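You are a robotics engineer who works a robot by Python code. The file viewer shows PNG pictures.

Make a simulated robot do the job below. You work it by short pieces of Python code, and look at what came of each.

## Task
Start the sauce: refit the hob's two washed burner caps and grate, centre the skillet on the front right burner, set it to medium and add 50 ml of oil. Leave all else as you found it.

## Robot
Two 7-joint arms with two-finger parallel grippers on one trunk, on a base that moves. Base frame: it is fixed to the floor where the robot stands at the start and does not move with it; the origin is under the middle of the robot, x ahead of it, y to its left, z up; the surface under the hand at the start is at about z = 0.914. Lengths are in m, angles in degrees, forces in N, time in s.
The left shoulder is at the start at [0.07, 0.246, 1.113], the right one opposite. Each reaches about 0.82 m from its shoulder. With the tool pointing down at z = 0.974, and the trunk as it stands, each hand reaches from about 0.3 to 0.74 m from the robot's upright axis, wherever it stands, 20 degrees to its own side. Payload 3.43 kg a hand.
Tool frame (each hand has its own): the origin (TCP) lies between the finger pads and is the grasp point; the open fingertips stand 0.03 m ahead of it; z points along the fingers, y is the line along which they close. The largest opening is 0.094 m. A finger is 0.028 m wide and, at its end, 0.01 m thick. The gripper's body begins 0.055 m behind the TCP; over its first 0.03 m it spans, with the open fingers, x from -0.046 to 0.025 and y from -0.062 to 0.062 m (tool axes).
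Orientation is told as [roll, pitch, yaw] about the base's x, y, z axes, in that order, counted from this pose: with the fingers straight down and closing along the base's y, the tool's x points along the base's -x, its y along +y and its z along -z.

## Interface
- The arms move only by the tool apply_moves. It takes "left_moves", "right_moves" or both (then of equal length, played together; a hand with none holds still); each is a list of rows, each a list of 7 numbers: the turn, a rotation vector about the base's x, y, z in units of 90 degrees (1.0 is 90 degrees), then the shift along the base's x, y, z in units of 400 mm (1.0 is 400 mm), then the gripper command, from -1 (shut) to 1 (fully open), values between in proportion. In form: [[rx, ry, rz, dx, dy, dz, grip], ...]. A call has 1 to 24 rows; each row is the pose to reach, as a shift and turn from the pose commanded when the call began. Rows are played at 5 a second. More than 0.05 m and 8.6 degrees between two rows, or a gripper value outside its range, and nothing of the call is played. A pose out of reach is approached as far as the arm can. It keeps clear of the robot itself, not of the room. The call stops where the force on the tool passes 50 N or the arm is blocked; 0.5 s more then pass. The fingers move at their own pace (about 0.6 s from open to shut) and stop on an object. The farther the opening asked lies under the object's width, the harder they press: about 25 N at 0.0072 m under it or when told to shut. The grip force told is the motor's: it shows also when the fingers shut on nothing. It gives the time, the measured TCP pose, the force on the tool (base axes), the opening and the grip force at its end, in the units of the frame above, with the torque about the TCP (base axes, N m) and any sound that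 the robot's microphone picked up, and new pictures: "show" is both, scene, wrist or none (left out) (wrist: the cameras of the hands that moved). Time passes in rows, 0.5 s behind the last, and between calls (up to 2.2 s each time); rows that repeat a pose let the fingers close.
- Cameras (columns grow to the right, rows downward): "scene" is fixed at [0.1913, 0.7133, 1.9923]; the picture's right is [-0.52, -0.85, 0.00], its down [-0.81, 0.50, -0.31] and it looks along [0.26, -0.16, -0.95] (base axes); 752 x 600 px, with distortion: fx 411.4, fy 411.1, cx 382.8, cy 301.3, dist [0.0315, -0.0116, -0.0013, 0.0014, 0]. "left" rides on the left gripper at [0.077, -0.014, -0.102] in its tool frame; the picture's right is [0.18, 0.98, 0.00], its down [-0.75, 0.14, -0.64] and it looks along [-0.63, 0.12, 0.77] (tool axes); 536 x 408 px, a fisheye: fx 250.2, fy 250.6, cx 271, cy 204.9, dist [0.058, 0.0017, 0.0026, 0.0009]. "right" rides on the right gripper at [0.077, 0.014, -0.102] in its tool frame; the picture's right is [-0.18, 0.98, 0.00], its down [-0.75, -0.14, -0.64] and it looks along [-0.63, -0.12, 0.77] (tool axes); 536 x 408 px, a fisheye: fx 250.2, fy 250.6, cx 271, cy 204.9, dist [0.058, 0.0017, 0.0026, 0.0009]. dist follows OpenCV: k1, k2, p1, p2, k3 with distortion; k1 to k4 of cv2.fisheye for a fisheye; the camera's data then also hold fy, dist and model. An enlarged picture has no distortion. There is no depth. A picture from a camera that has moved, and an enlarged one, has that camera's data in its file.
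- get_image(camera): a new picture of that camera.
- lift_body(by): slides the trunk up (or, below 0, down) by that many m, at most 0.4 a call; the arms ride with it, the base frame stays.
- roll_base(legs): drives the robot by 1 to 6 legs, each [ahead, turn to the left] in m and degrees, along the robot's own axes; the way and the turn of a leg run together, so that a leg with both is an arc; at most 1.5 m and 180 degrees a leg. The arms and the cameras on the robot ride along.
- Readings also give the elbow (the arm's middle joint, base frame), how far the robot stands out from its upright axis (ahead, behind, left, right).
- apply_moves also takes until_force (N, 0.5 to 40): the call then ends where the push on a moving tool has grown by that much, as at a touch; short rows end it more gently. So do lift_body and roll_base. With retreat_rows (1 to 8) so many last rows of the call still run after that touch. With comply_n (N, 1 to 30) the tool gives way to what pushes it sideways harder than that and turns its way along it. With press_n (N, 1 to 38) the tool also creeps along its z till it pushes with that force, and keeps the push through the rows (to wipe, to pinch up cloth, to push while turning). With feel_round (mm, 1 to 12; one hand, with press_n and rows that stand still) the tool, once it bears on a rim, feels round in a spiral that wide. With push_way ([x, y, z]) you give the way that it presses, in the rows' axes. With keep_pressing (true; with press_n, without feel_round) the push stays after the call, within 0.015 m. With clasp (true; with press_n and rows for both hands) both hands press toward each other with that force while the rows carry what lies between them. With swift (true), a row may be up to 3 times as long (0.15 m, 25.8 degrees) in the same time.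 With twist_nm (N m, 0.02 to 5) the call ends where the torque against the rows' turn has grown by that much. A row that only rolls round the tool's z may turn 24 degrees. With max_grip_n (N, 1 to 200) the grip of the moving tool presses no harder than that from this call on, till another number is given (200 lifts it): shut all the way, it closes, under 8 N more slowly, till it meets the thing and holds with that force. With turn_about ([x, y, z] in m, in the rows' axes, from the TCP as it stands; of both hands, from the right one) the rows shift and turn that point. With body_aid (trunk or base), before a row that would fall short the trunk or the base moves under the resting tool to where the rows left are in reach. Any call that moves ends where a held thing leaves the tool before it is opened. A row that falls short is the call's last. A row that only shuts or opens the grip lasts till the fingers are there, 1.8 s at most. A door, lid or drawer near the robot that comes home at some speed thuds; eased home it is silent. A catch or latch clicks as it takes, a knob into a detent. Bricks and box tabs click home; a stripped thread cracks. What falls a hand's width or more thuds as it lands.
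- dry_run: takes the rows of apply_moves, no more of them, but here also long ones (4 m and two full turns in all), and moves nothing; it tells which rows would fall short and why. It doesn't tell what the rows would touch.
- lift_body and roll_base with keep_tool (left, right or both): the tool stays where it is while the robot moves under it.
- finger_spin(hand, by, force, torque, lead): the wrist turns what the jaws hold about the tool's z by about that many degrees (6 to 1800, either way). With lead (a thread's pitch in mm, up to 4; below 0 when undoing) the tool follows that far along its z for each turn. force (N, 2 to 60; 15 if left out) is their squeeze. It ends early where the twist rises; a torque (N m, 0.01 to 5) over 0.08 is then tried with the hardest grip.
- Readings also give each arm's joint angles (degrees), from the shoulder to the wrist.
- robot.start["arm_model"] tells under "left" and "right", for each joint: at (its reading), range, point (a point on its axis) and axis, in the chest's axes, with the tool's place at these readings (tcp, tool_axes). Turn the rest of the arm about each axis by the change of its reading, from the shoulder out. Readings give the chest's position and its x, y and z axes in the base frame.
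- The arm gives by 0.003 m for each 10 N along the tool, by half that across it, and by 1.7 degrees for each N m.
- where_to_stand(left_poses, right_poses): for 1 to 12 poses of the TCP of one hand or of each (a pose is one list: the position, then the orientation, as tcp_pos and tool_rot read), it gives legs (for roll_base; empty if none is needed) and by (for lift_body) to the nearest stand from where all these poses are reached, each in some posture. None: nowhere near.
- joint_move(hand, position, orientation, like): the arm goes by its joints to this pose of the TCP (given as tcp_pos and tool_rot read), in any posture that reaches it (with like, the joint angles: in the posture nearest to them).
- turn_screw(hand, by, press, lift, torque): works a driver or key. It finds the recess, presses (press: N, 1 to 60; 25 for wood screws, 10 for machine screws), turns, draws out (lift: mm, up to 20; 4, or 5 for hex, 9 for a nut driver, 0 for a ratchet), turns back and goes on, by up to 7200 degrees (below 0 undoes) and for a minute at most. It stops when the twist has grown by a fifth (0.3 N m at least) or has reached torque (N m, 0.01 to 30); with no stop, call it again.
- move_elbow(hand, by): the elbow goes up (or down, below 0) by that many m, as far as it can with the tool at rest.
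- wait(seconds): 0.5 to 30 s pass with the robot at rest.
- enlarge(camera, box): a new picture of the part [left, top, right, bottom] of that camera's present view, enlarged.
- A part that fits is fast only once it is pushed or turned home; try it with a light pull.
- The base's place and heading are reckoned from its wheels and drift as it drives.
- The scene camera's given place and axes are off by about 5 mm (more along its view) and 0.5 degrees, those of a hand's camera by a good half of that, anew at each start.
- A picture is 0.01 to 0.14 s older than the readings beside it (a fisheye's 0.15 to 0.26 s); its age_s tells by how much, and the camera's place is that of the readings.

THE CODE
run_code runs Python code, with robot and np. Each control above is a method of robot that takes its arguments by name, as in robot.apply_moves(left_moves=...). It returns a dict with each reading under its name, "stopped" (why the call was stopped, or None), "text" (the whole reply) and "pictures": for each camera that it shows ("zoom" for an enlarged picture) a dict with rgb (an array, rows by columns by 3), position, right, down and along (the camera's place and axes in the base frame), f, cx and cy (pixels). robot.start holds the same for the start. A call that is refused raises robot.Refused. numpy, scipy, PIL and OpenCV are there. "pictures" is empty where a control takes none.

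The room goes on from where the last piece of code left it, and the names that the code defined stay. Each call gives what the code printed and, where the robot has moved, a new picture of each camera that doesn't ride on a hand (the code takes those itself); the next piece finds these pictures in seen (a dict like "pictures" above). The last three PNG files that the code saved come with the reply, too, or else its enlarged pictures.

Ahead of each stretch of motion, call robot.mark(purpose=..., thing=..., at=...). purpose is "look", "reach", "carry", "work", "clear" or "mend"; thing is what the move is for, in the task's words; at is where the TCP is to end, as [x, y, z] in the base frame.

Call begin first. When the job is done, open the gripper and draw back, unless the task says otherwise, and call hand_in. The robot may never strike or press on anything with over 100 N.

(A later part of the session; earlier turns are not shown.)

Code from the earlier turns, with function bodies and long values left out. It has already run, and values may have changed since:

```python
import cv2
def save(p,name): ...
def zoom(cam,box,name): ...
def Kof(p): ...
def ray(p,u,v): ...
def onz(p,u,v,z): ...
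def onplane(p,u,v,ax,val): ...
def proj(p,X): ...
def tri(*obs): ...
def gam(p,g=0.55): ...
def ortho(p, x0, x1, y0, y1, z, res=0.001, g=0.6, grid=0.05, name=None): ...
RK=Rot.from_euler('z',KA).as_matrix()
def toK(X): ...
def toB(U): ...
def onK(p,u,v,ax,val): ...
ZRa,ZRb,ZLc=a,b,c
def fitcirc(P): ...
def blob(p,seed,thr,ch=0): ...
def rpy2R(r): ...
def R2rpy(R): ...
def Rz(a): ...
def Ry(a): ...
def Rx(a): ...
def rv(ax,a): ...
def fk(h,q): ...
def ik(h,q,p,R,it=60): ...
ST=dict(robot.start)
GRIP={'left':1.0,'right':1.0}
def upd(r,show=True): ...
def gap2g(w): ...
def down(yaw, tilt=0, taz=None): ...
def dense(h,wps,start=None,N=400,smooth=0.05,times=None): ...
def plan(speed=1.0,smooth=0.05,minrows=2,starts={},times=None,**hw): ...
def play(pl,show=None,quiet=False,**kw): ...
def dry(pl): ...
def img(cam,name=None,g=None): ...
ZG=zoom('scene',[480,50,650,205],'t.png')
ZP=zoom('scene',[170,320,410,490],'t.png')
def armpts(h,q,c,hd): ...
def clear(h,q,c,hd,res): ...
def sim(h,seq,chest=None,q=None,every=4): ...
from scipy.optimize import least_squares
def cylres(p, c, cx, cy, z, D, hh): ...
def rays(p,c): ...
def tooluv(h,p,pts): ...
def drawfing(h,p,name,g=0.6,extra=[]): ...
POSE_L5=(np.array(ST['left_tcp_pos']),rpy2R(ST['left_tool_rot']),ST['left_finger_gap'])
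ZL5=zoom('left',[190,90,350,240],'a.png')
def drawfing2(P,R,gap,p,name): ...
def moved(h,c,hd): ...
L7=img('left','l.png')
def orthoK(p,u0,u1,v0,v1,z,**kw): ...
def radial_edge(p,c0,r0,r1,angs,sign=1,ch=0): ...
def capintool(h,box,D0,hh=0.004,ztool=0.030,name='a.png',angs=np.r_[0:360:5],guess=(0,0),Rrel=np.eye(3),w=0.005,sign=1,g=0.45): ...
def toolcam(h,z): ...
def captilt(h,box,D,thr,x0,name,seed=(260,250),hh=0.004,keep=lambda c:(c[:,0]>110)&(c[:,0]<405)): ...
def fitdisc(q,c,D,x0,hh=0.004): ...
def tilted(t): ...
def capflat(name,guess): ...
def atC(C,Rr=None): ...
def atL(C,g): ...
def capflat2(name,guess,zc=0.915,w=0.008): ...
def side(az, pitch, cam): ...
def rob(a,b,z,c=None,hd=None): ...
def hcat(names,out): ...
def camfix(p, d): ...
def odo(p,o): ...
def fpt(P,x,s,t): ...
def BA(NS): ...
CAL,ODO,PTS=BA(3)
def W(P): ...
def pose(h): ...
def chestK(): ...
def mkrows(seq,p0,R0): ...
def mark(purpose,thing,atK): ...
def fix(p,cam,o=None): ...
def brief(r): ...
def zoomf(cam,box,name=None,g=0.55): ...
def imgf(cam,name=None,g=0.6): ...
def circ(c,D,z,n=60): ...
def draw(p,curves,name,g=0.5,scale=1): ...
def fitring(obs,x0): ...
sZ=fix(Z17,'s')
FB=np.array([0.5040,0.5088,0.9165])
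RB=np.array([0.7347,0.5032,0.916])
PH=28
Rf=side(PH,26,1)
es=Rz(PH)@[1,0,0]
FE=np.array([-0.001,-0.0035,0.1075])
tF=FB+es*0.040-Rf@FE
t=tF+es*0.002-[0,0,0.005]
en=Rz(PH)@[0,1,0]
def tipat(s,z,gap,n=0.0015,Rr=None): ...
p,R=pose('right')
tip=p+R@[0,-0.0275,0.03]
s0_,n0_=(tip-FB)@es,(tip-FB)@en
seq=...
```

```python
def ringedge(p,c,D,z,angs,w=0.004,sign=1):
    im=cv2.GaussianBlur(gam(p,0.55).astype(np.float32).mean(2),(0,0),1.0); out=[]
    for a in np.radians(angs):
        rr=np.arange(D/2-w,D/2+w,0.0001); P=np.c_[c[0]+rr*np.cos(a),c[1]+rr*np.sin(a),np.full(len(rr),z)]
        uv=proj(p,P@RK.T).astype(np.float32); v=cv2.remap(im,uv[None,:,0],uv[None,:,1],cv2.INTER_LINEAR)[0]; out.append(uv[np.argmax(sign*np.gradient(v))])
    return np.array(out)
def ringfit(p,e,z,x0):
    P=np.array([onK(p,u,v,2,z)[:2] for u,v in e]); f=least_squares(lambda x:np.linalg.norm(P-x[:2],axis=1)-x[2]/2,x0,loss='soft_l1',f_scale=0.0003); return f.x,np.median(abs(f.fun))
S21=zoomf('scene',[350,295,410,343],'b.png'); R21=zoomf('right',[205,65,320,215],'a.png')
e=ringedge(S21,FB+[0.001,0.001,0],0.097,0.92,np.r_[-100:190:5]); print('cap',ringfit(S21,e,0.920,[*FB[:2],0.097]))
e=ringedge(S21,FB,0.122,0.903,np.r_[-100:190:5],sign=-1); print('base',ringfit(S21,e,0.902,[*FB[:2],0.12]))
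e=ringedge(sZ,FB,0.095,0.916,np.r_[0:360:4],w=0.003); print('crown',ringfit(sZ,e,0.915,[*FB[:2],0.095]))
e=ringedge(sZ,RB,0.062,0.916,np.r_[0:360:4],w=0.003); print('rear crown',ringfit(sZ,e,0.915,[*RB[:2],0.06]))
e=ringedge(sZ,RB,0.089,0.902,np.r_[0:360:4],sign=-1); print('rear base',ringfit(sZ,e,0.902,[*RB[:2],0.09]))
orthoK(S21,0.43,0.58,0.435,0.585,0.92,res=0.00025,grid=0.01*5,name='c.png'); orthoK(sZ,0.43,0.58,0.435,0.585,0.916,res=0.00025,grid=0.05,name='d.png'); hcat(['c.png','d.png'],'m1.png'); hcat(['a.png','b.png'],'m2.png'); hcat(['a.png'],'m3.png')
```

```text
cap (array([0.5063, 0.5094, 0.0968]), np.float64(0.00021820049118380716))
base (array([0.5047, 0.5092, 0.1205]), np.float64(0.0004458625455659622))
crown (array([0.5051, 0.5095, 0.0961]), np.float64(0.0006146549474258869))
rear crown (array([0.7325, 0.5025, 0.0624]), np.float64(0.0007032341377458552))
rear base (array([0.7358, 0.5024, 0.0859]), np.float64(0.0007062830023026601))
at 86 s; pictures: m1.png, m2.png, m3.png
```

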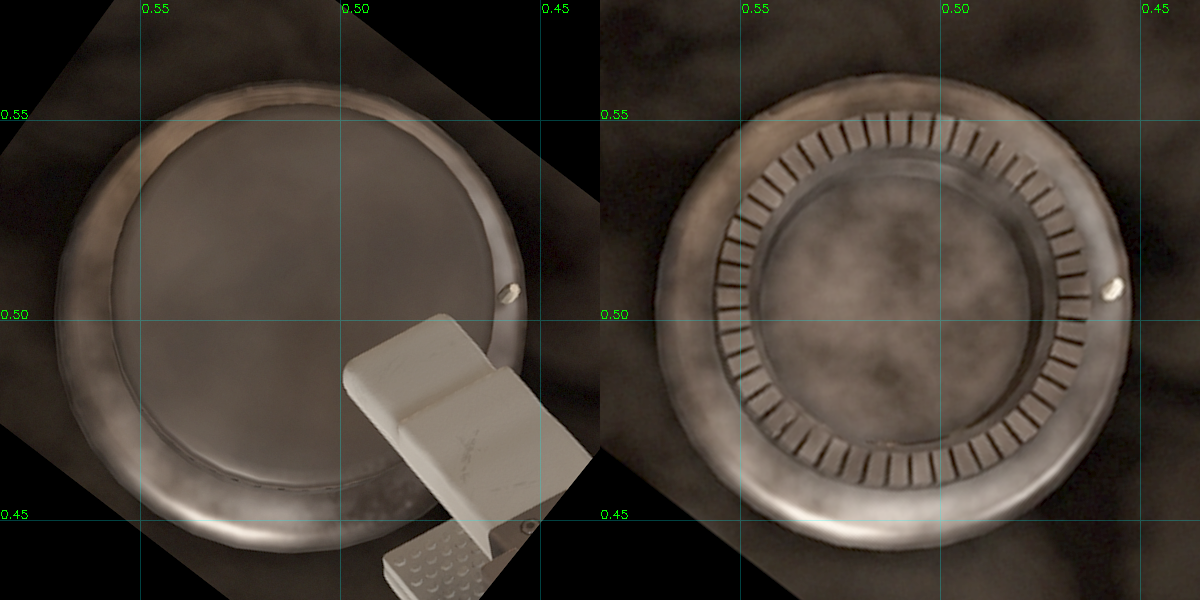

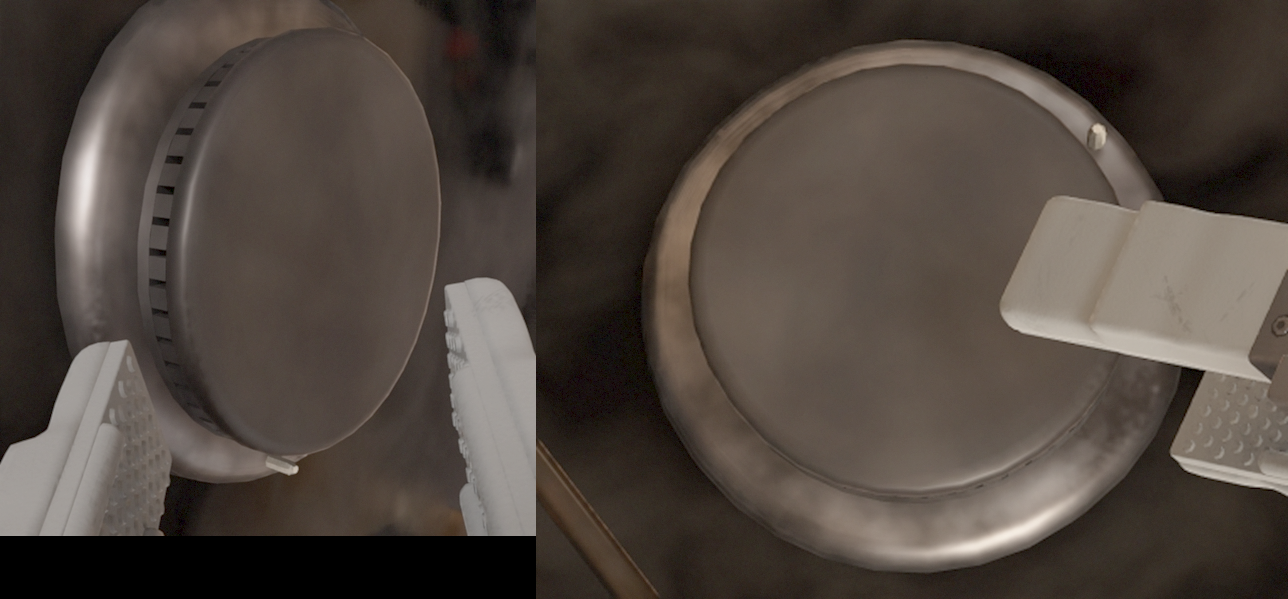

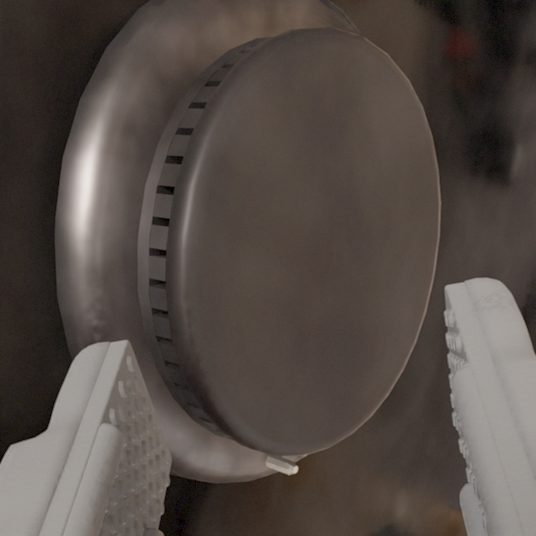

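```python
sP=fix(ZP,'s'); l7=fix(L7,'l',ODO[2]); lc=fix(ZLc,'l',[0,0,0])
X,e=tri((sP,707,437),(l7,768/1.6,526/1.6)); print('handle end',toK(X),e)
print('rivets',[(toK(x[0]),x[1]) for x in (tri((sP,154,233),(lc,297,347)),tri((sP,119,325),(lc,376,325)))])
c,hd=chestK()
pk=rob(0.49,-0.235,1.10); Rk=down(hd-175)
p,R=pose('right')
pl=plan(right=[(p+[0.0,-0.02,0.06],side(22,52,1)),(pk,Rk,gap2g(0.045))],smooth=0.1)
sim('right',pl['right']); dry(pl)
mark('clear','large burner cap',pk)
r=play(pl)
R22=imgf('right','r.png',0.55)
```

```text
handle end [0.2336 0.6862 1.0445] [0.0117, 0.0117]
rivets [(array([0.5933, 0.9266, 0.9932]), [0.0011, 0.0011]), (array([0.5492, 0.9813, 0.9966]), [0.0007, 0.0007])]
0 [0.441 0.474 0.983] [117.  13.  64. 103.  34. 108.  -3.] err 0.000 elb [0.53 0.18 1.23] {'stove': (0.031, 'finger')}
4 [0.482 0.42  1.053] [120.  29.  74. 102.  53. 117.  -8.] err 0.000 elb [0.58 0.12 1.24] {}
8 [0.547 0.359 1.089] [121.  46.  79. 100.  63. 124.  -4.] err 0.000 elb [0.62 0.04 1.22] {}
10 [0.567 0.34  1.1  ] [121.  51.  80.  98.  66. 126.  -3.] err 0.000 elb [0.63 0.02 1.21] {}
11 rows: every row is in reach
t 88.6 stopped None ["right joints allow a turn about the tool's z of: [200.0, -170.0]"]
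  left K [-0.0706  0.5783  1.1238] rot [-0.1, -3.9, 116.7] F [0.8, 0.7, -1.4] M [-0.01, 0.0, 0.02] gap 0.0607 24.5 q [169. -20. -47. 115.  46. -82.  22.] elb [0.04 0.26 1.39]
  right K [0.57   0.3379 1.099 ] rot [-0.1, 0.1, -109.7] F [0.1, 0.0, -0.2] M [-0.03, 0.01, 0.0] gap 0.0451 0.0 q [122.  52.  78.  98.  67. 126.  -2.] elb [0.63 0.02 1.21]
  base [0.1118 0.044  1.1139] 58.683860721635185
at 89 s; pictures: scene, r.png
```

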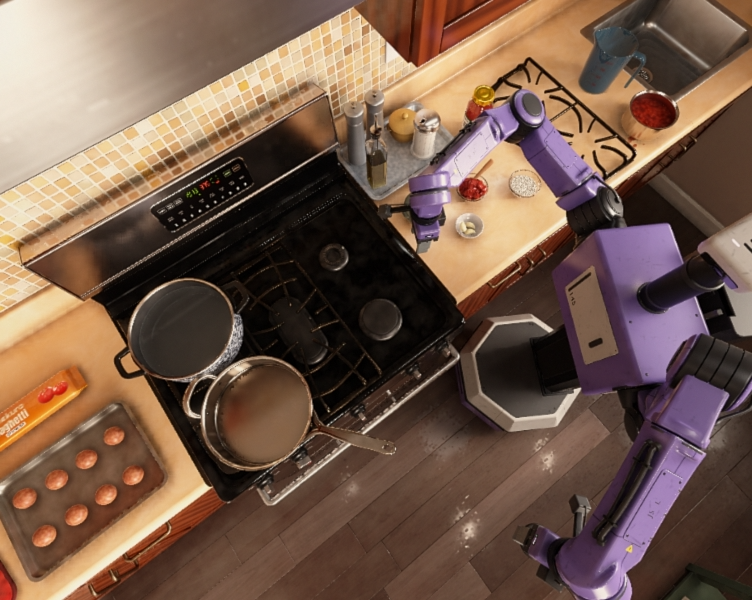

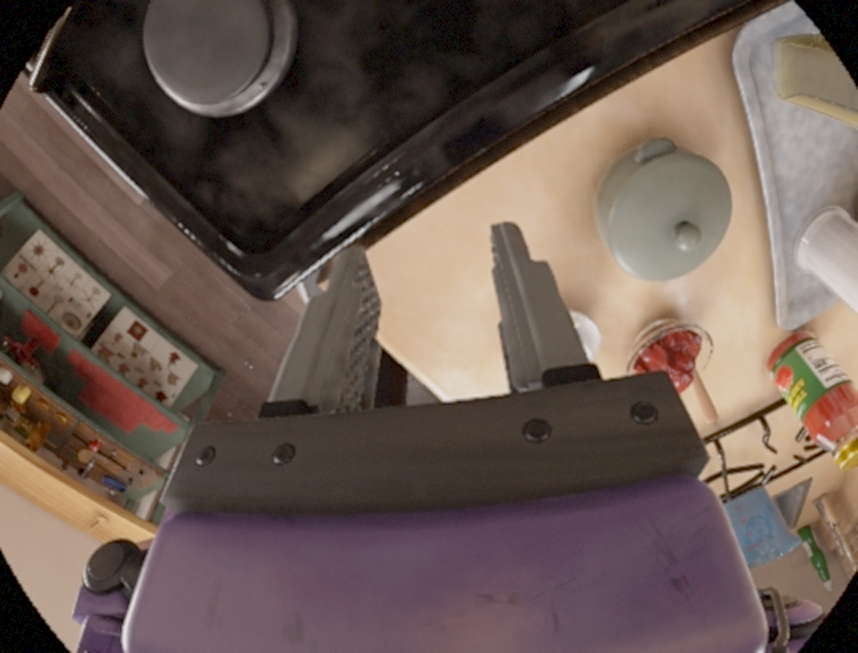

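```python
RB=np.array([0.7350,0.5025,0.9155])
mark('carry','small burner cap',RB+[0,0,0.031])
r=upd(robot.roll_base(legs=[[0,-64]]))
L23=imgf('left'); R23=imgf('right')
draw(L23,[circ(FB,0.097,0.92),circ(FB,0.121,0.902),circ(RB,0.062,0.916),circ(RB,0.088,0.902)],'a.png',scale=2)
draw(R23,[[PTS[k] for k in PTS if k[0]=='g']],'b.png',scale=2,g=0.8)
Z23=robot.enlarge(camera='scene',box=[350,215,460,303])['pictures']['zoom']
def truepose(h):
    p,R=pose(h); return toB(p),RK@R,ST[h+'_finger_gap']
drawfing2(*truepose('left'),fix(Z23,'s'),'c.png')
```

```text
t 92.2 stopped None []
  left K [0.5103 0.4479 1.1246] rot [-0.2, -3.9, 52.9] F [-0.1, -0.1, -1.9] M [0.0, -0.01, 0.02] gap 0.0607 24.7 q [169. -19. -46. 115.  46. -82.  22.] elb [0.27 0.2  1.39]
  right K [ 0.5788 -0.2321  1.0998] rot [-0.1, 0.1, -173.5] F [-0.1, -0.3, -0.6] M [0.0, -0.02, -0.02] gap 0.0451 0.0 q [120.  52.  80.  98.  66. 127.  -3.] elb [ 0.31 -0.43  1.21]
  base [0.1124 0.0461 1.1153] -5.01613927836482
c.png -1 0 [[383.0, 367.0], [303.0, 356.0]]
c.png -1 0.01 [[386.0, 340.0], [306.0, 330.0]]
c.png 1 0 [[366.0, 531.0], [285.0, 521.0]]
c.png 1 0.01 [[363.0, 559.0], [281.0, 548.0]]
at 92 s; pictures: scene, a.png, b.png, c.png
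```

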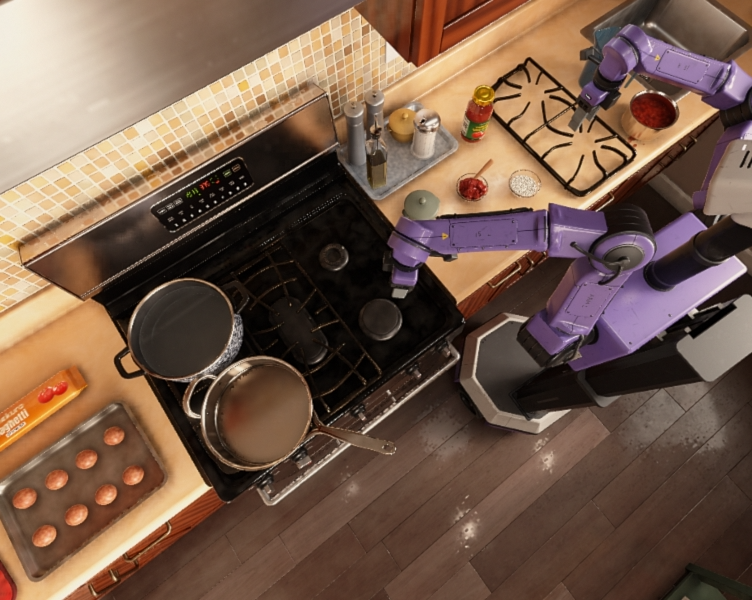

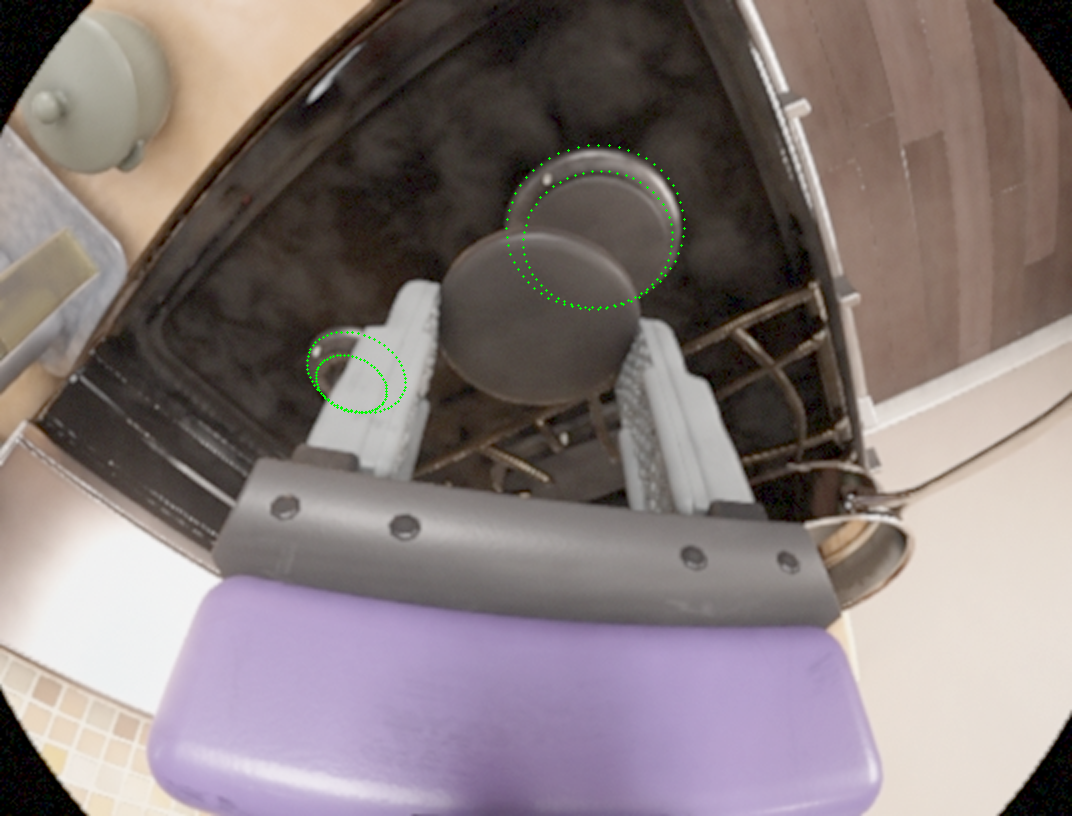

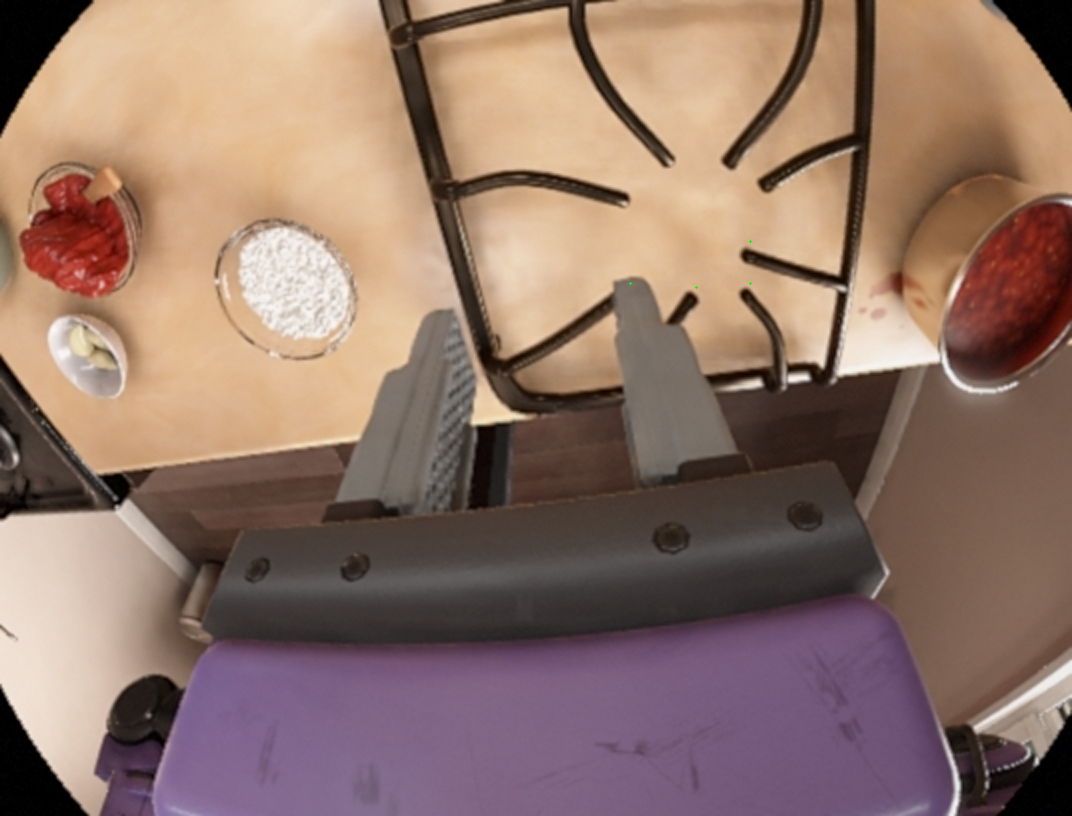

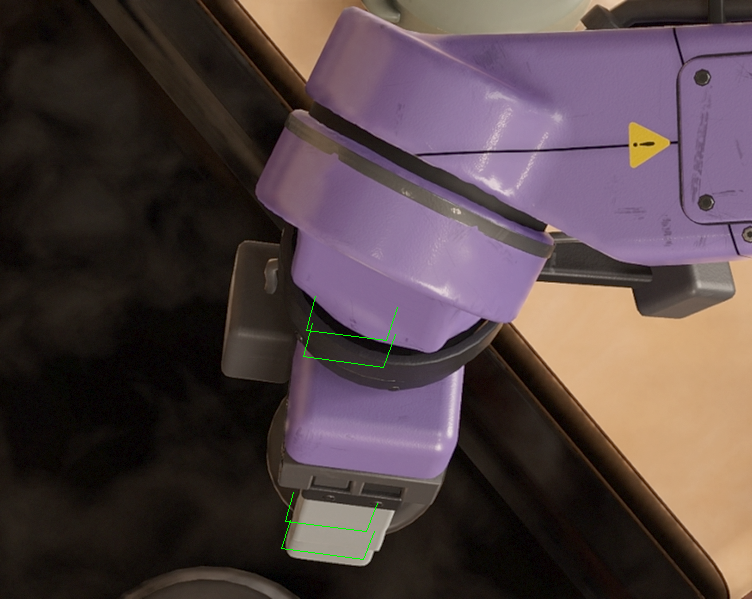

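```python
L23h=zoomf('left',[380,170,536,320],'c.png'); L23k=zoomf('left',[360,20,460,180]); L23o=zoomf('left',[0,90,110,230])
e=radial_edge(ZL5,(268,245),110,190,np.r_[30:150:5,210:330:5]); z5=camfix(ZL5,CAL['l']); c=rays(z5,e)
f=least_squares(lambda x:cylres(z5,c,x[0],x[1],0.9145,x[2],0.004),[0.93,-.48,0.06]); CS=POSE_L5[1].T@(toB([*f.x[:2],0.9145])-POSE_L5[0]); print(f.x,'cap in tool',CS)
CS[1]=0
Rr=down(48,4)
tR=RB-Rr@CS
pl=plan(left=[(tR+[-0.03,-0.005,0.07],Rr),(tR+[0,0,0.018],Rr)],smooth=0.1)
sim('left',pl['left']); dry(pl)
r=play(pl)
L24=zoomf('left',[180,70,360,250]); S24=zoomf('scene',[295,225,375,289])
p,R=pose('left'); cc=p+R@CS; print(cc)
cur=[circ(RB,0.062,0.9155),circ(RB,0.087,0.902),circ(cc,0.0615,cc[2]+0.003)]
draw(L24,cur,'a.png'); draw(S24,cur,'b.png')
```

```text
[ 0.9342 -0.4808  0.0604] cap in tool [0.0048 0.0015 0.0306]
0 [0.526 0.452 1.116] [166. -17. -46. 112.  46. -80.  22.] err 0.000 elb [0.29 0.21 1.38] {}
4 [0.671 0.49  1.036] [140.  -1. -42.  82.  49. -76.  29.] err 0.000 elb [0.41 0.28 1.32] {}
7 [0.737 0.505 0.964] [123.   8. -38.  62.  50. -76.  34.] err 0.000 elb [0.46 0.32 1.25] {'stove': (0.049, 'finger')}
8 rows: every row is in reach
t 94.3 stopped None ["left joints allow a turn about the tool's z of: [250.0, -140.0]"]
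  left K [0.7353 0.5032 0.9645] rot [0.2, -4.0, 55.1] F [0.6, 0.4, -0.6] M [-0.01, 0.02, 0.02] gap 0.0607 25.4 q [124.   8. -38.  63.  49. -76.  35.] elb [0.46 0.32 1.25]
  right K [ 0.579  -0.232   1.0997] rot [-0.1, 0.1, -173.5] F [0.3, 0.5, 0.1] M [0.01, 0.01, 0.0] gap 0.0451 0.1 q [120.  52.  80.  98.  66. 127.  -3.] elb [ 0.31 -0.43  1.21]
  base [0.1124 0.0463 1.1158] -5.01613927836482
[0.7334 0.5012 0.9336]
at 94 s; pictures: scene, c.png, a.png, b.png
```

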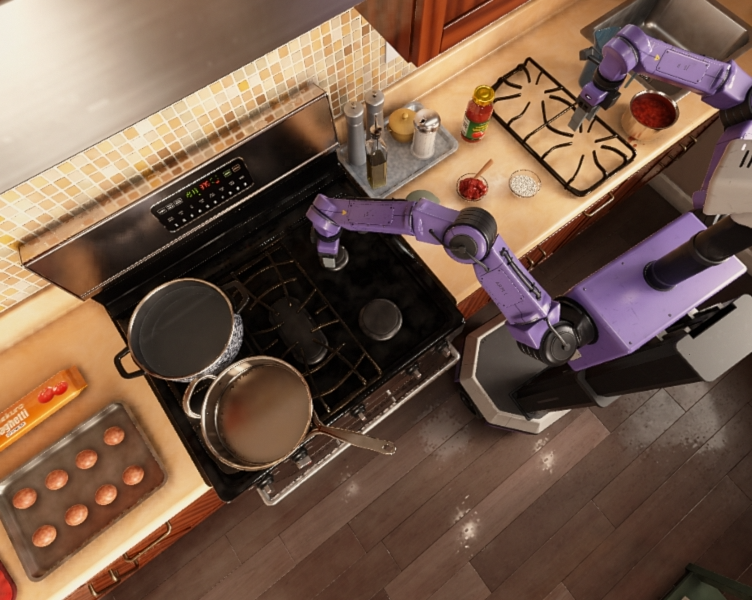

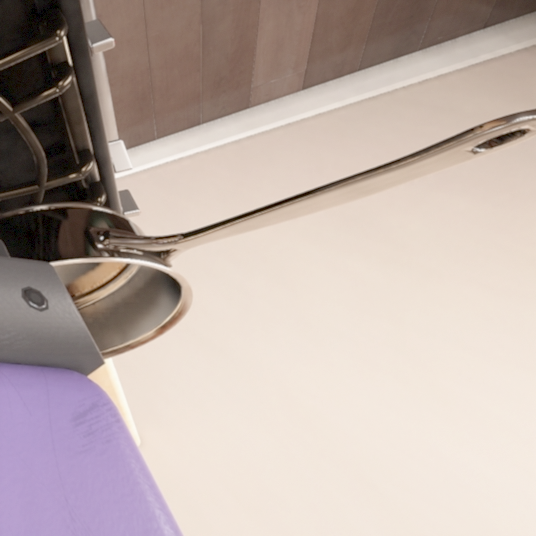

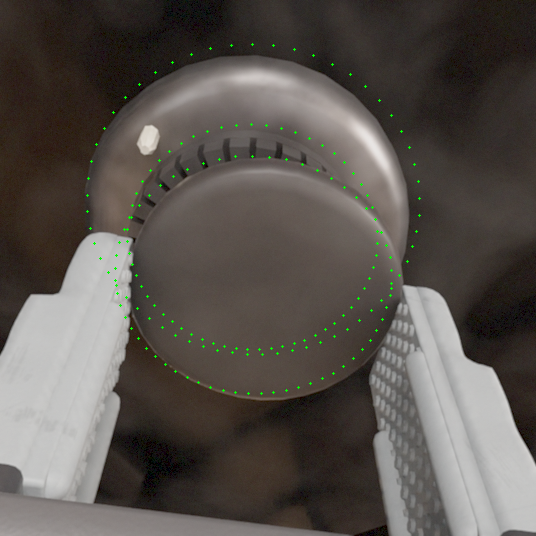

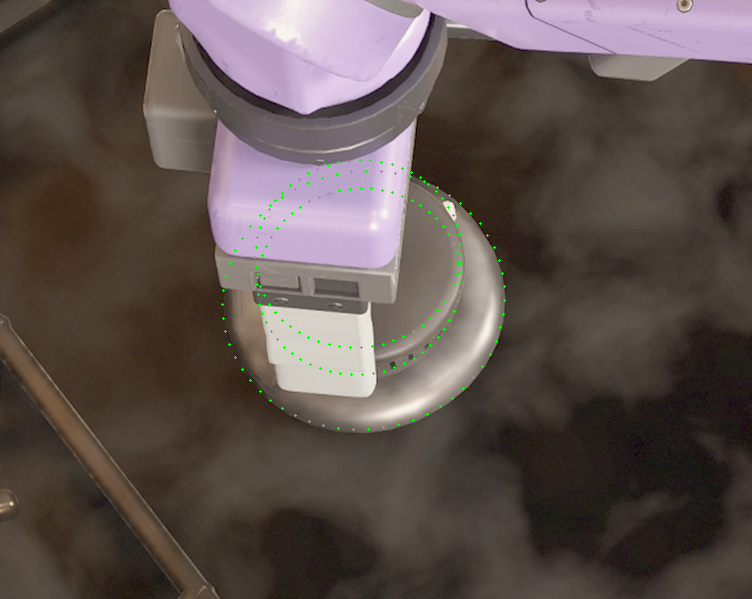

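```python
p,R=pose('left'); t=tR+Rr@[-0.0007,-0.0026,0]
r=play({'left':[(np.r_[(p+(t-p)*a)[:2],t[2]+h],Rr,-1) for a,h in[(0.6,0.013),(1,0.008),(1,0.005),(1,0.002),(1,0),(1,-0.002),(1,-0.004),(1,-0.006)]]},until_force=3)
L24=zoomf('left',[180,70,360,250],'a.png'); S24=zoomf('scene',[305,232,365,280])
p,R=pose('left'); cc=p+R@CS; print(cc)
draw(S24,[circ(RB,0.0615,0.920)],'b.png')
```

```text
t 96.0 stopped stopped in row 6 (left hand): the force on the tool changed by as much as was asked; the commanded pose now lies on the row's line, as far along as the tool got ["left joints allow a turn about the tool's z of: [250.0, -140.0]"]
  left K [0.7404 0.5046 0.9513] rot [0.1, -4.1, 55.1] F [0.0, -0.1, 0.0] M [-0.03, -0.02, -0.01] gap 0.0607 24.8 q [122.   8. -37.  61.  49. -75.  35.] elb [0.46 0.32 1.24]
  right K [ 0.5789 -0.2319  1.0997] rot [-0.1, 0.0, -173.5] F [0.8, 0.7, -0.9] M [0.02, -0.03, -0.01] gap 0.0451 0.0 q [120.  52.  80.  98.  66. 127.  -3.] elb [ 0.32 -0.43  1.21]
  base [0.1124 0.0463 1.1157] -5.01613927836482
[0.7386 0.5027 0.9204]
at 96 s; pictures: scene, a.png, b.png
```

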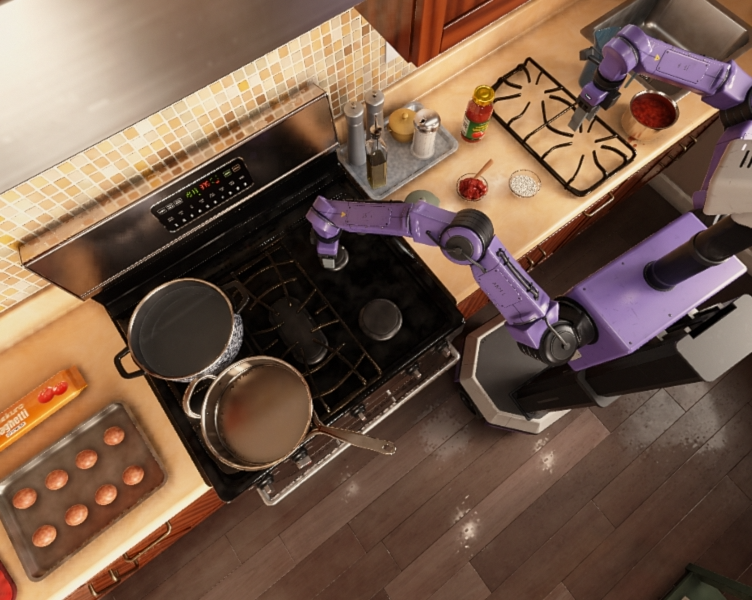

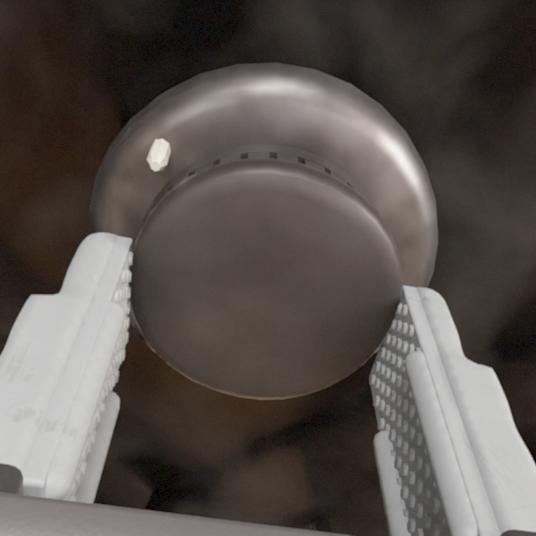

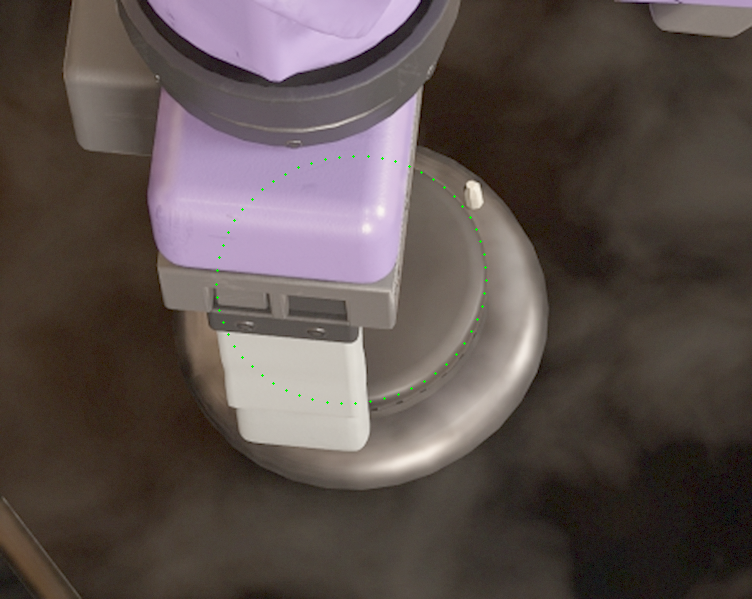

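```python
sG=fix(ZG,'s')
orthoK(sG,0.40,0.95,-0.48,-0.12,0.948,res=0.0006,name='c.png',g=0.7)
# mass centre of the grate from its outline
im=orthoK(sG,0.41,0.66,-0.45,-0.14,0.946,res=0.0005,grid=0,g=1)
m=im[...,0]<90; m[-15:]=0
vv=-0.14-0.0005*np.arange(m.shape[1]); print('outline centre v',(m.sum(0)*vv).sum()/m.sum())
p,R=pose('left')
mark('clear','small burner cap',rob(0.40,0.37,1.15))
r=play({'left':[(p-[0,0,0.001],Rr,-1),(p-[0,0,0.001],Rr,gap2g(0.069)),(p+[0,0,0.004],Rr,gap2g(0.072)),(p+[-0.002,0,0.025],Rr,gap2g(0.072))]})
L25=zoomf('left',[180,50,360,230],'a.png')
```

```text
outline centre v -0.292919418976405
t 97.8 stopped None ["left joints allow a turn about the tool's z of: [250.0, -140.0]"]
  left K [0.7383 0.5035 0.9743] rot [0.0, -4.1, 55.1] F [0.3, -0.1, -0.2] M [0.01, 0.0, -0.02] gap 0.0721 0.0 q [124.   8. -37.  61.  48. -78.  36.] elb [0.46 0.32 1.26]
  right K [ 0.5787 -0.2321  1.0998] rot [-0.1, 0.1, -173.5] F [0.5, -0.5, -0.6] M [-0.01, -0.01, 0.02] gap 0.0451 0.0 q [120.  52.  80.  98.  66. 127.  -3.] elb [ 0.32 -0.43  1.21]
  base [0.1122 0.0461 1.1158] -5.01613927836482
at 98 s; pictures: scene, c.png, a.png
```

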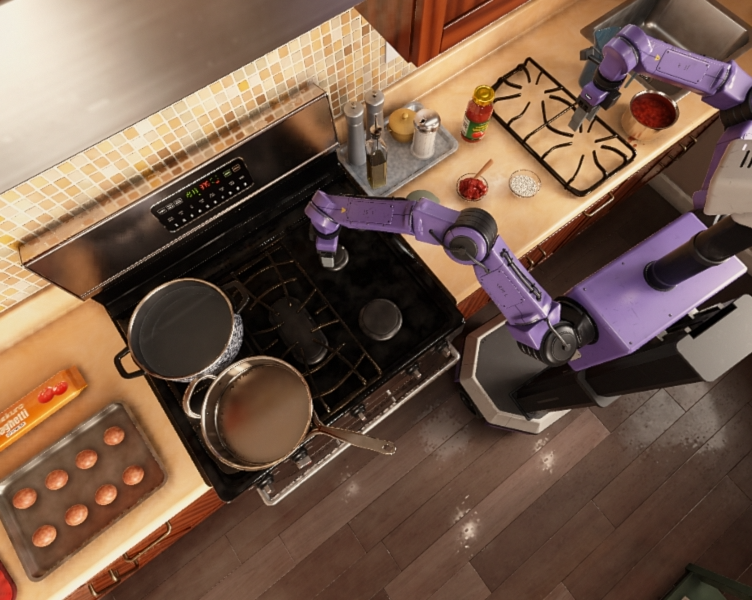

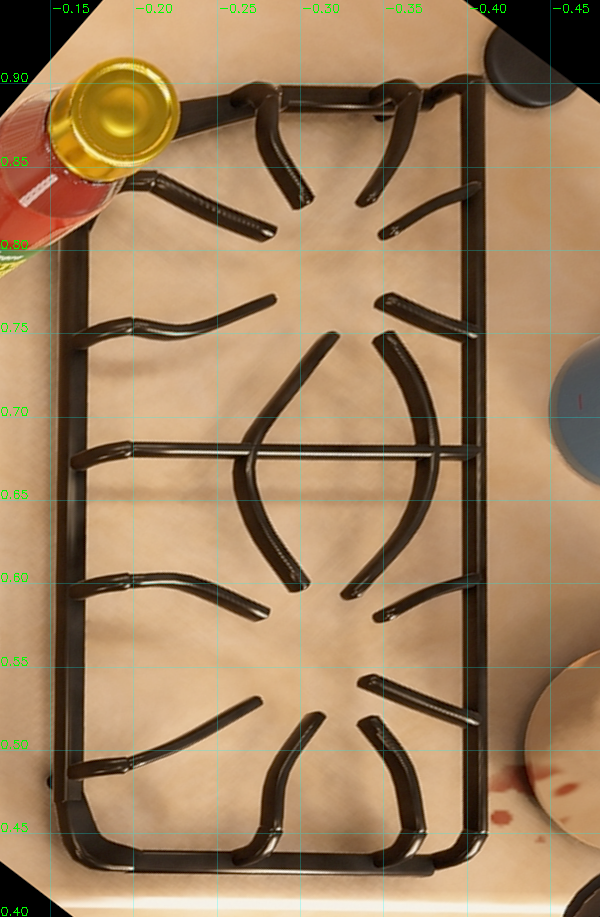

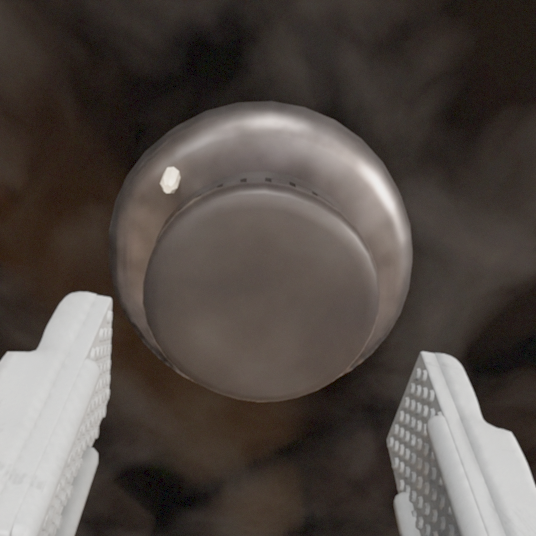

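```python
c,hd=chestK()
GG=np.array([0.681,-0.297,0.948]); Rg=down(90)
pl=plan(left=[(np.array([0.68,0.48,1.06]),down(35,2)),(rob(0.42,0.39,1.15),down(hd+5),gap2g(0.05))],
        right=[([0.62,-0.26,1.07],down(150)),(GG+[0,0,0.052],Rg,gap2g(0.026))],smooth=0.1)
sim('left',pl['left']); sim('right',pl['right']); dry(pl)
mark('reach','grate',GG)
r=play(pl)
R26=imgf('right','r.png',0.7)
orthoK(R26,0.58,0.78,-0.42,-0.16,0.948,res=0.0004,grid=0.02,name='a.png',g=0.7)
S26=zoomf('scene',[305,232,365,280]); draw(S26,[circ(RB,0.0615,0.920)],'b.png')
e=ringedge(S26,RB,0.0615,0.92,np.r_[0:360:5],w=0.003); print('cap',ringfit(S26,e,0.920,[*RB[:2],0.06]))
```

```text
0 [0.732 0.501 0.983] [126.   7. -37.  63.  48. -78.  34.] err 0.000 elb [0.45 0.32 1.27] {}
4 [0.675 0.475 1.061] [143.   1. -38.  79.  45. -82.  22.] err 0.000 elb [0.4  0.29 1.33] {}
8 [0.614 0.433 1.111] [159.  -5. -35.  94.  42. -85.   7.] err 0.000 elb [0.33 0.26 1.38] {}
12 [0.565 0.398 1.15 ] [170. -11. -33. 102.  42. -90.  -3.] err 0.000 elb [0.27 0.24 1.39] {}
0 [ 0.583 -0.235  1.097] [119.  52.  81.  98.  65. 126.   0.] err 0.000 elb [ 0.32 -0.43  1.21] {}
4 [ 0.623 -0.262  1.065] [113.  50.  82.  89.  62. 123.  25.] err 0.000 elb [ 0.34 -0.42  1.19] {}
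8 [ 0.655 -0.281  1.03 ] [106.  48.  84.  82.  59. 120.  53.] err 0.000 elb [ 0.35 -0.42  1.17] {}
12 [ 0.681 -0.297  1.   ] [100.  45.  86.  74.  57. 117.  75.] err 0.000 elb [ 0.37 -0.41  1.15] {}
13 rows: every row is in reach
t 100.9 stopped None ["left joints allow a turn about the tool's z of: [160.0, -50.0]", "right joints allow a turn about the tool's z of: [130.0, -250.0]"]
  left K [0.565  0.3975 1.1512] rot [-0.1, 0.2, 6.8] F [0.1, 1.0, 0.4] M [0.0, -0.03, 0.0] gap 0.0511 0.1 q [170. -12. -33. 102.  43. -91.  -4.] elb [0.28 0.24 1.39]
  right K [ 0.6808 -0.2983  1.0002] rot [0.1, 0.0, 96.8] F [-1.5, 0.1, 1.1] M [0.02, 0.0, 0.01] gap 0.0255 0.0 q [101.  45.  85.  74.  58. 117.  75.] elb [ 0.37 -0.41  1.16]
  base [0.1135 0.0467 1.1151] -5.01613927836482
cap (array([0.7348, 0.5029, 0.0629]), np.float64(0.00019625811291620193))
at 101 s; pictures: scene, r.png, a.png, b.png
```

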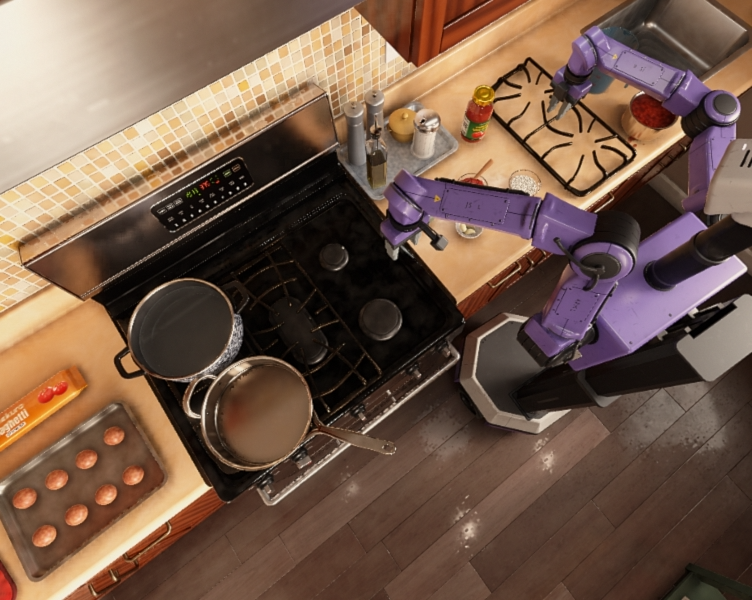

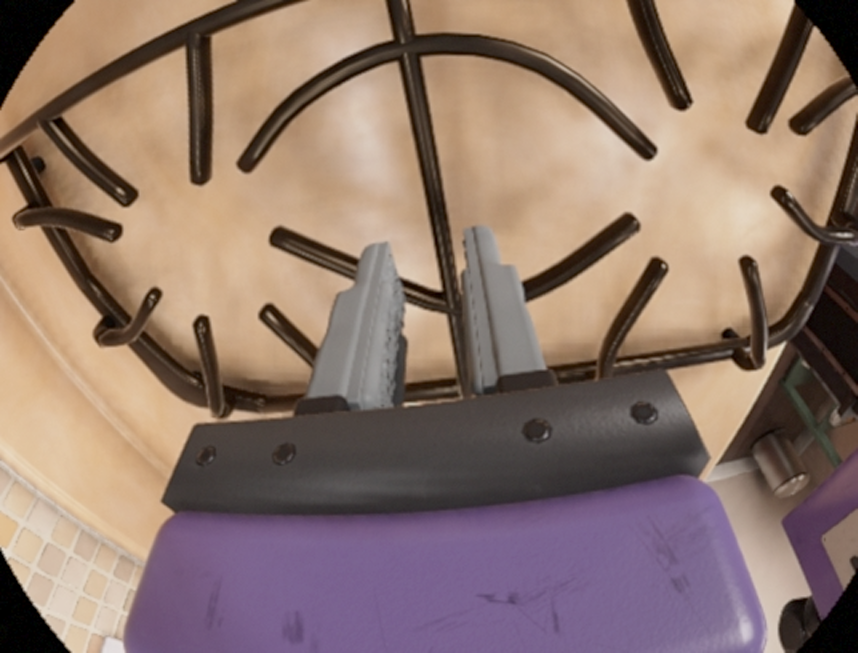

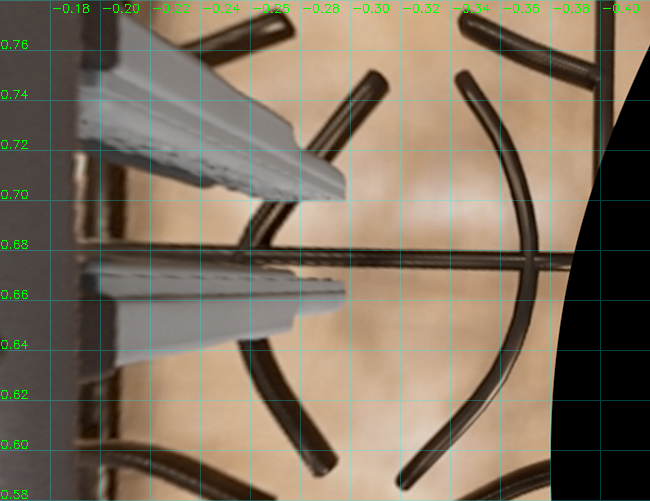

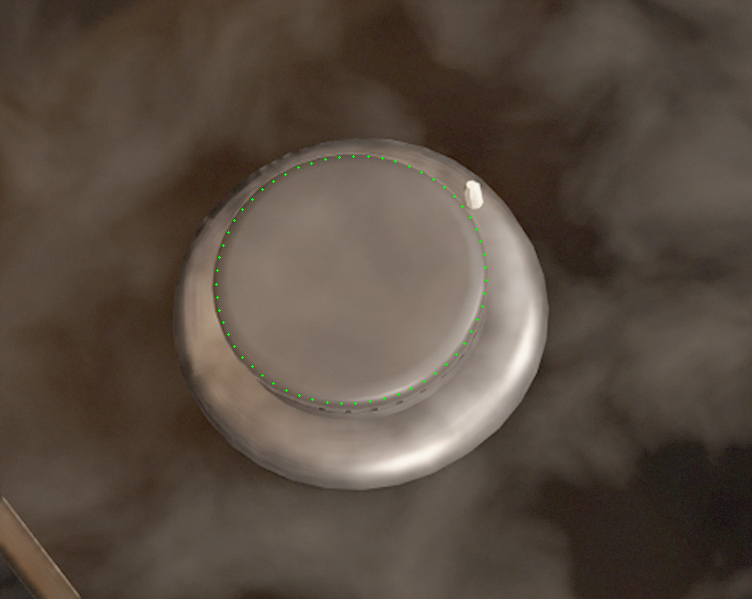

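```python
GG=np.array([0.677,-0.2945,0.948]); Rg=down(88.4)
mark('reach','grate',GG)
g0=GRIP['right']
r=play({'right':[(GG+[0.001,-0.001,0.038],Rg,g0),(GG+[0,0,0.02],Rg,g0),(GG+[0,0,0.006],Rg,g0),(GG,Rg,gap2g(0.02)),(GG,Rg,-1)]})
GRASP_G=pose('right'); R27=imgf('right','a.png',0.7); R27t=toolcam('right',R27)
if r['right_finger_gap']>0.003 and not r['stopped']:
    p,R=pose('right')
    mark('carry','grate',[0.61,0.48,0.94])
    r=play({'right':[(p+[0,0,h],R,-1) for h in(0.005,0.012,0.022,0.03)]})
    R28=imgf('right','b.png',0.7)
```

```text
t 102.6 stopped stopped in row 4 (right hand): the force on the tool passed its limit at 55 N (the readings are from after the stop); the commanded pose is now the measured one ["right joints allow a turn about the tool's z of: [130.0, -250.0]"]
  left K [0.5634 0.3996 1.1503] rot [-0.2, 0.2, 6.9] F [0.5, -0.8, 0.1] M [0.01, -0.04, 0.0] gap 0.0511 0.0 q [170. -12. -33. 102.  43. -91.  -4.] elb [0.28 0.24 1.39]
  right K [ 0.6825 -0.2964  0.9884] rot [-3.1, -0.9, 95.7] F [-0.4, 1.2, 6.1] M [0.11, -0.06, 0.03] gap 0.0269 0.0 q [ 98.  47.  89.  77.  57. 112.  80.] elb [ 0.36 -0.42  1.15]
  base [0.1129 0.0458 1.1148] -4.91613927836482
at 103 s; hardest force stop 55 N; pictures: scene, a.png
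```

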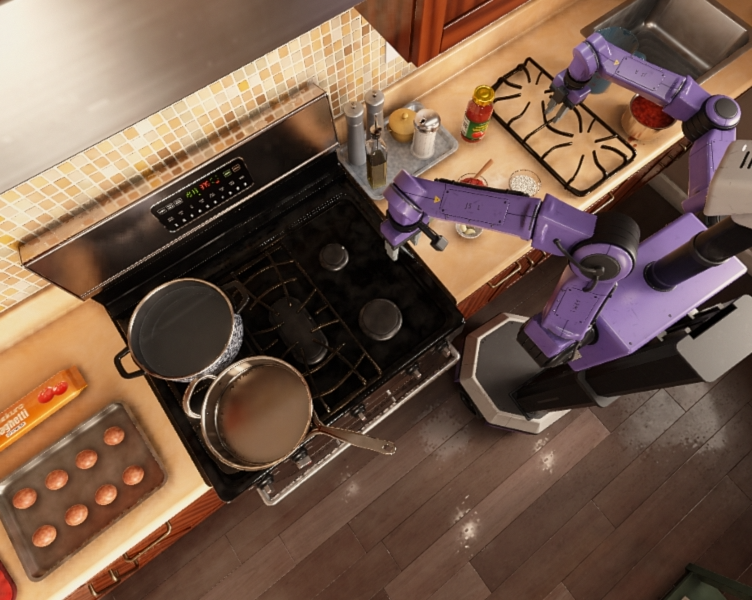

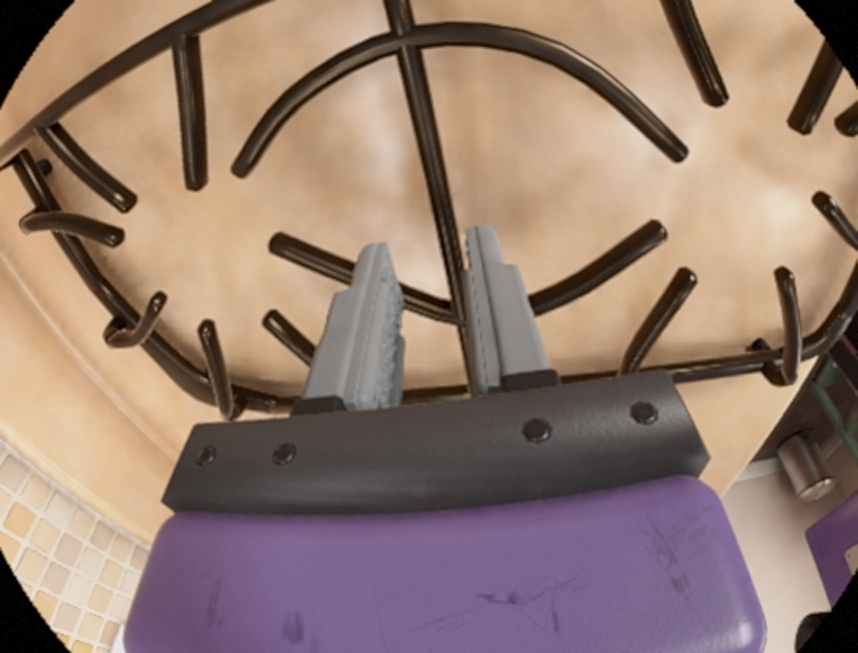

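```python
GRIP['right']=gap2g(0.0269)
p,R=pose('right'); print([p+R@[x,y,0.03] for x in(-0.014,0.014) for y in(-0.0135,0.0135)])
Z27=zoomf('right',[170,0,380,260])
orthoK(Z27,0.62,0.74,-0.40,-0.22,0.956,res=0.00025,grid=0.01,name='a.png',g=0.6)
for a,b in [((668,162),(633,222)),((730,163),(650,153)),((624,200),(657,265)),((768,186),(682,102)),((747,254),(760,128))]:
    X,e=tri((R23,a[0]/2,a[1]/2),(R26,b[0]/1.6,b[1]/1.6)); print(toK(X),e)
```

```text
[array([ 0.6979, -0.2823,  0.9594]), array([ 0.671 , -0.2816,  0.9579]), array([ 0.6973, -0.3103,  0.959 ]), array([ 0.6703, -0.3096,  0.9575])]
[ 0.5948 -0.2951  0.9573] [0.0021, 0.0021]
[ 0.5913 -0.3252  0.96  ] [0.0017, 0.0017]
[ 0.5794 -0.2716  0.9566] [0.0028, 0.0028]
[ 0.5783 -0.3444  0.9602] [0.0023, 0.0023]
[ 0.5412 -0.3338  0.9603] [0.0011, 0.0011]
at 103 s; pictures: a.png
```

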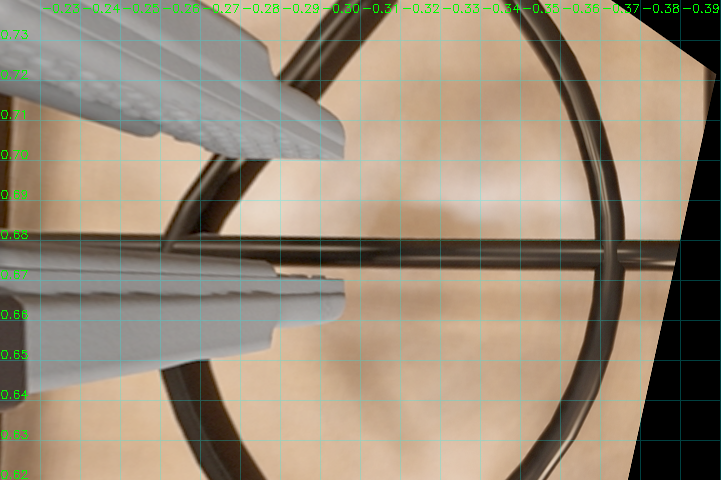

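```python
GG=np.array([0.6772,-0.303,0.954]); Rg=down(89)
mark('mend','grate',GG)
g0=gap2g(0.023)
r=play({'right':[(GG+[0.001,0,0.038],Rg,g0),(GG+[0,0,0.03],Rg,g0),(GG+[0,0,0.02],Rg,g0),(GG+[0,0.002,0.01],Rg,g0),(GG+[0,0.004,0],Rg,gap2g(0.019))]},until_force=12)
R27=imgf('right','a.png',0.7)
```

```text
t 105.4 stopped stopped in row 5 (right hand): the force on the tool changed by as much as was asked; the commanded pose now lies on the row's line, as far along as the tool got ["right joints allow a turn about the tool's z of: [130.0, -250.0]"]
  left K [0.5648 0.3987 1.1496] rot [-0.2, 0.2, 6.8] F [-0.2, -0.8, 1.3] M [0.0, 0.0, -0.01] gap 0.0511 0.0 q [170. -12. -33. 102.  43. -91.  -4.] elb [0.28 0.24 1.39]
  right K [ 0.6782 -0.3016  0.9603] rot [0.1, 0.0, 95.5] F [-0.1, -0.2, 2.1] M [0.06, -0.03, -0.02] gap 0.0187 0.1 q [ 96.  46.  87.  76.  57. 112.  79.] elb [ 0.36 -0.41  1.13]
  base [0.1108 0.0461 1.1153] -5.01613927836482
at 105 s; pictures: scene, a.png
```

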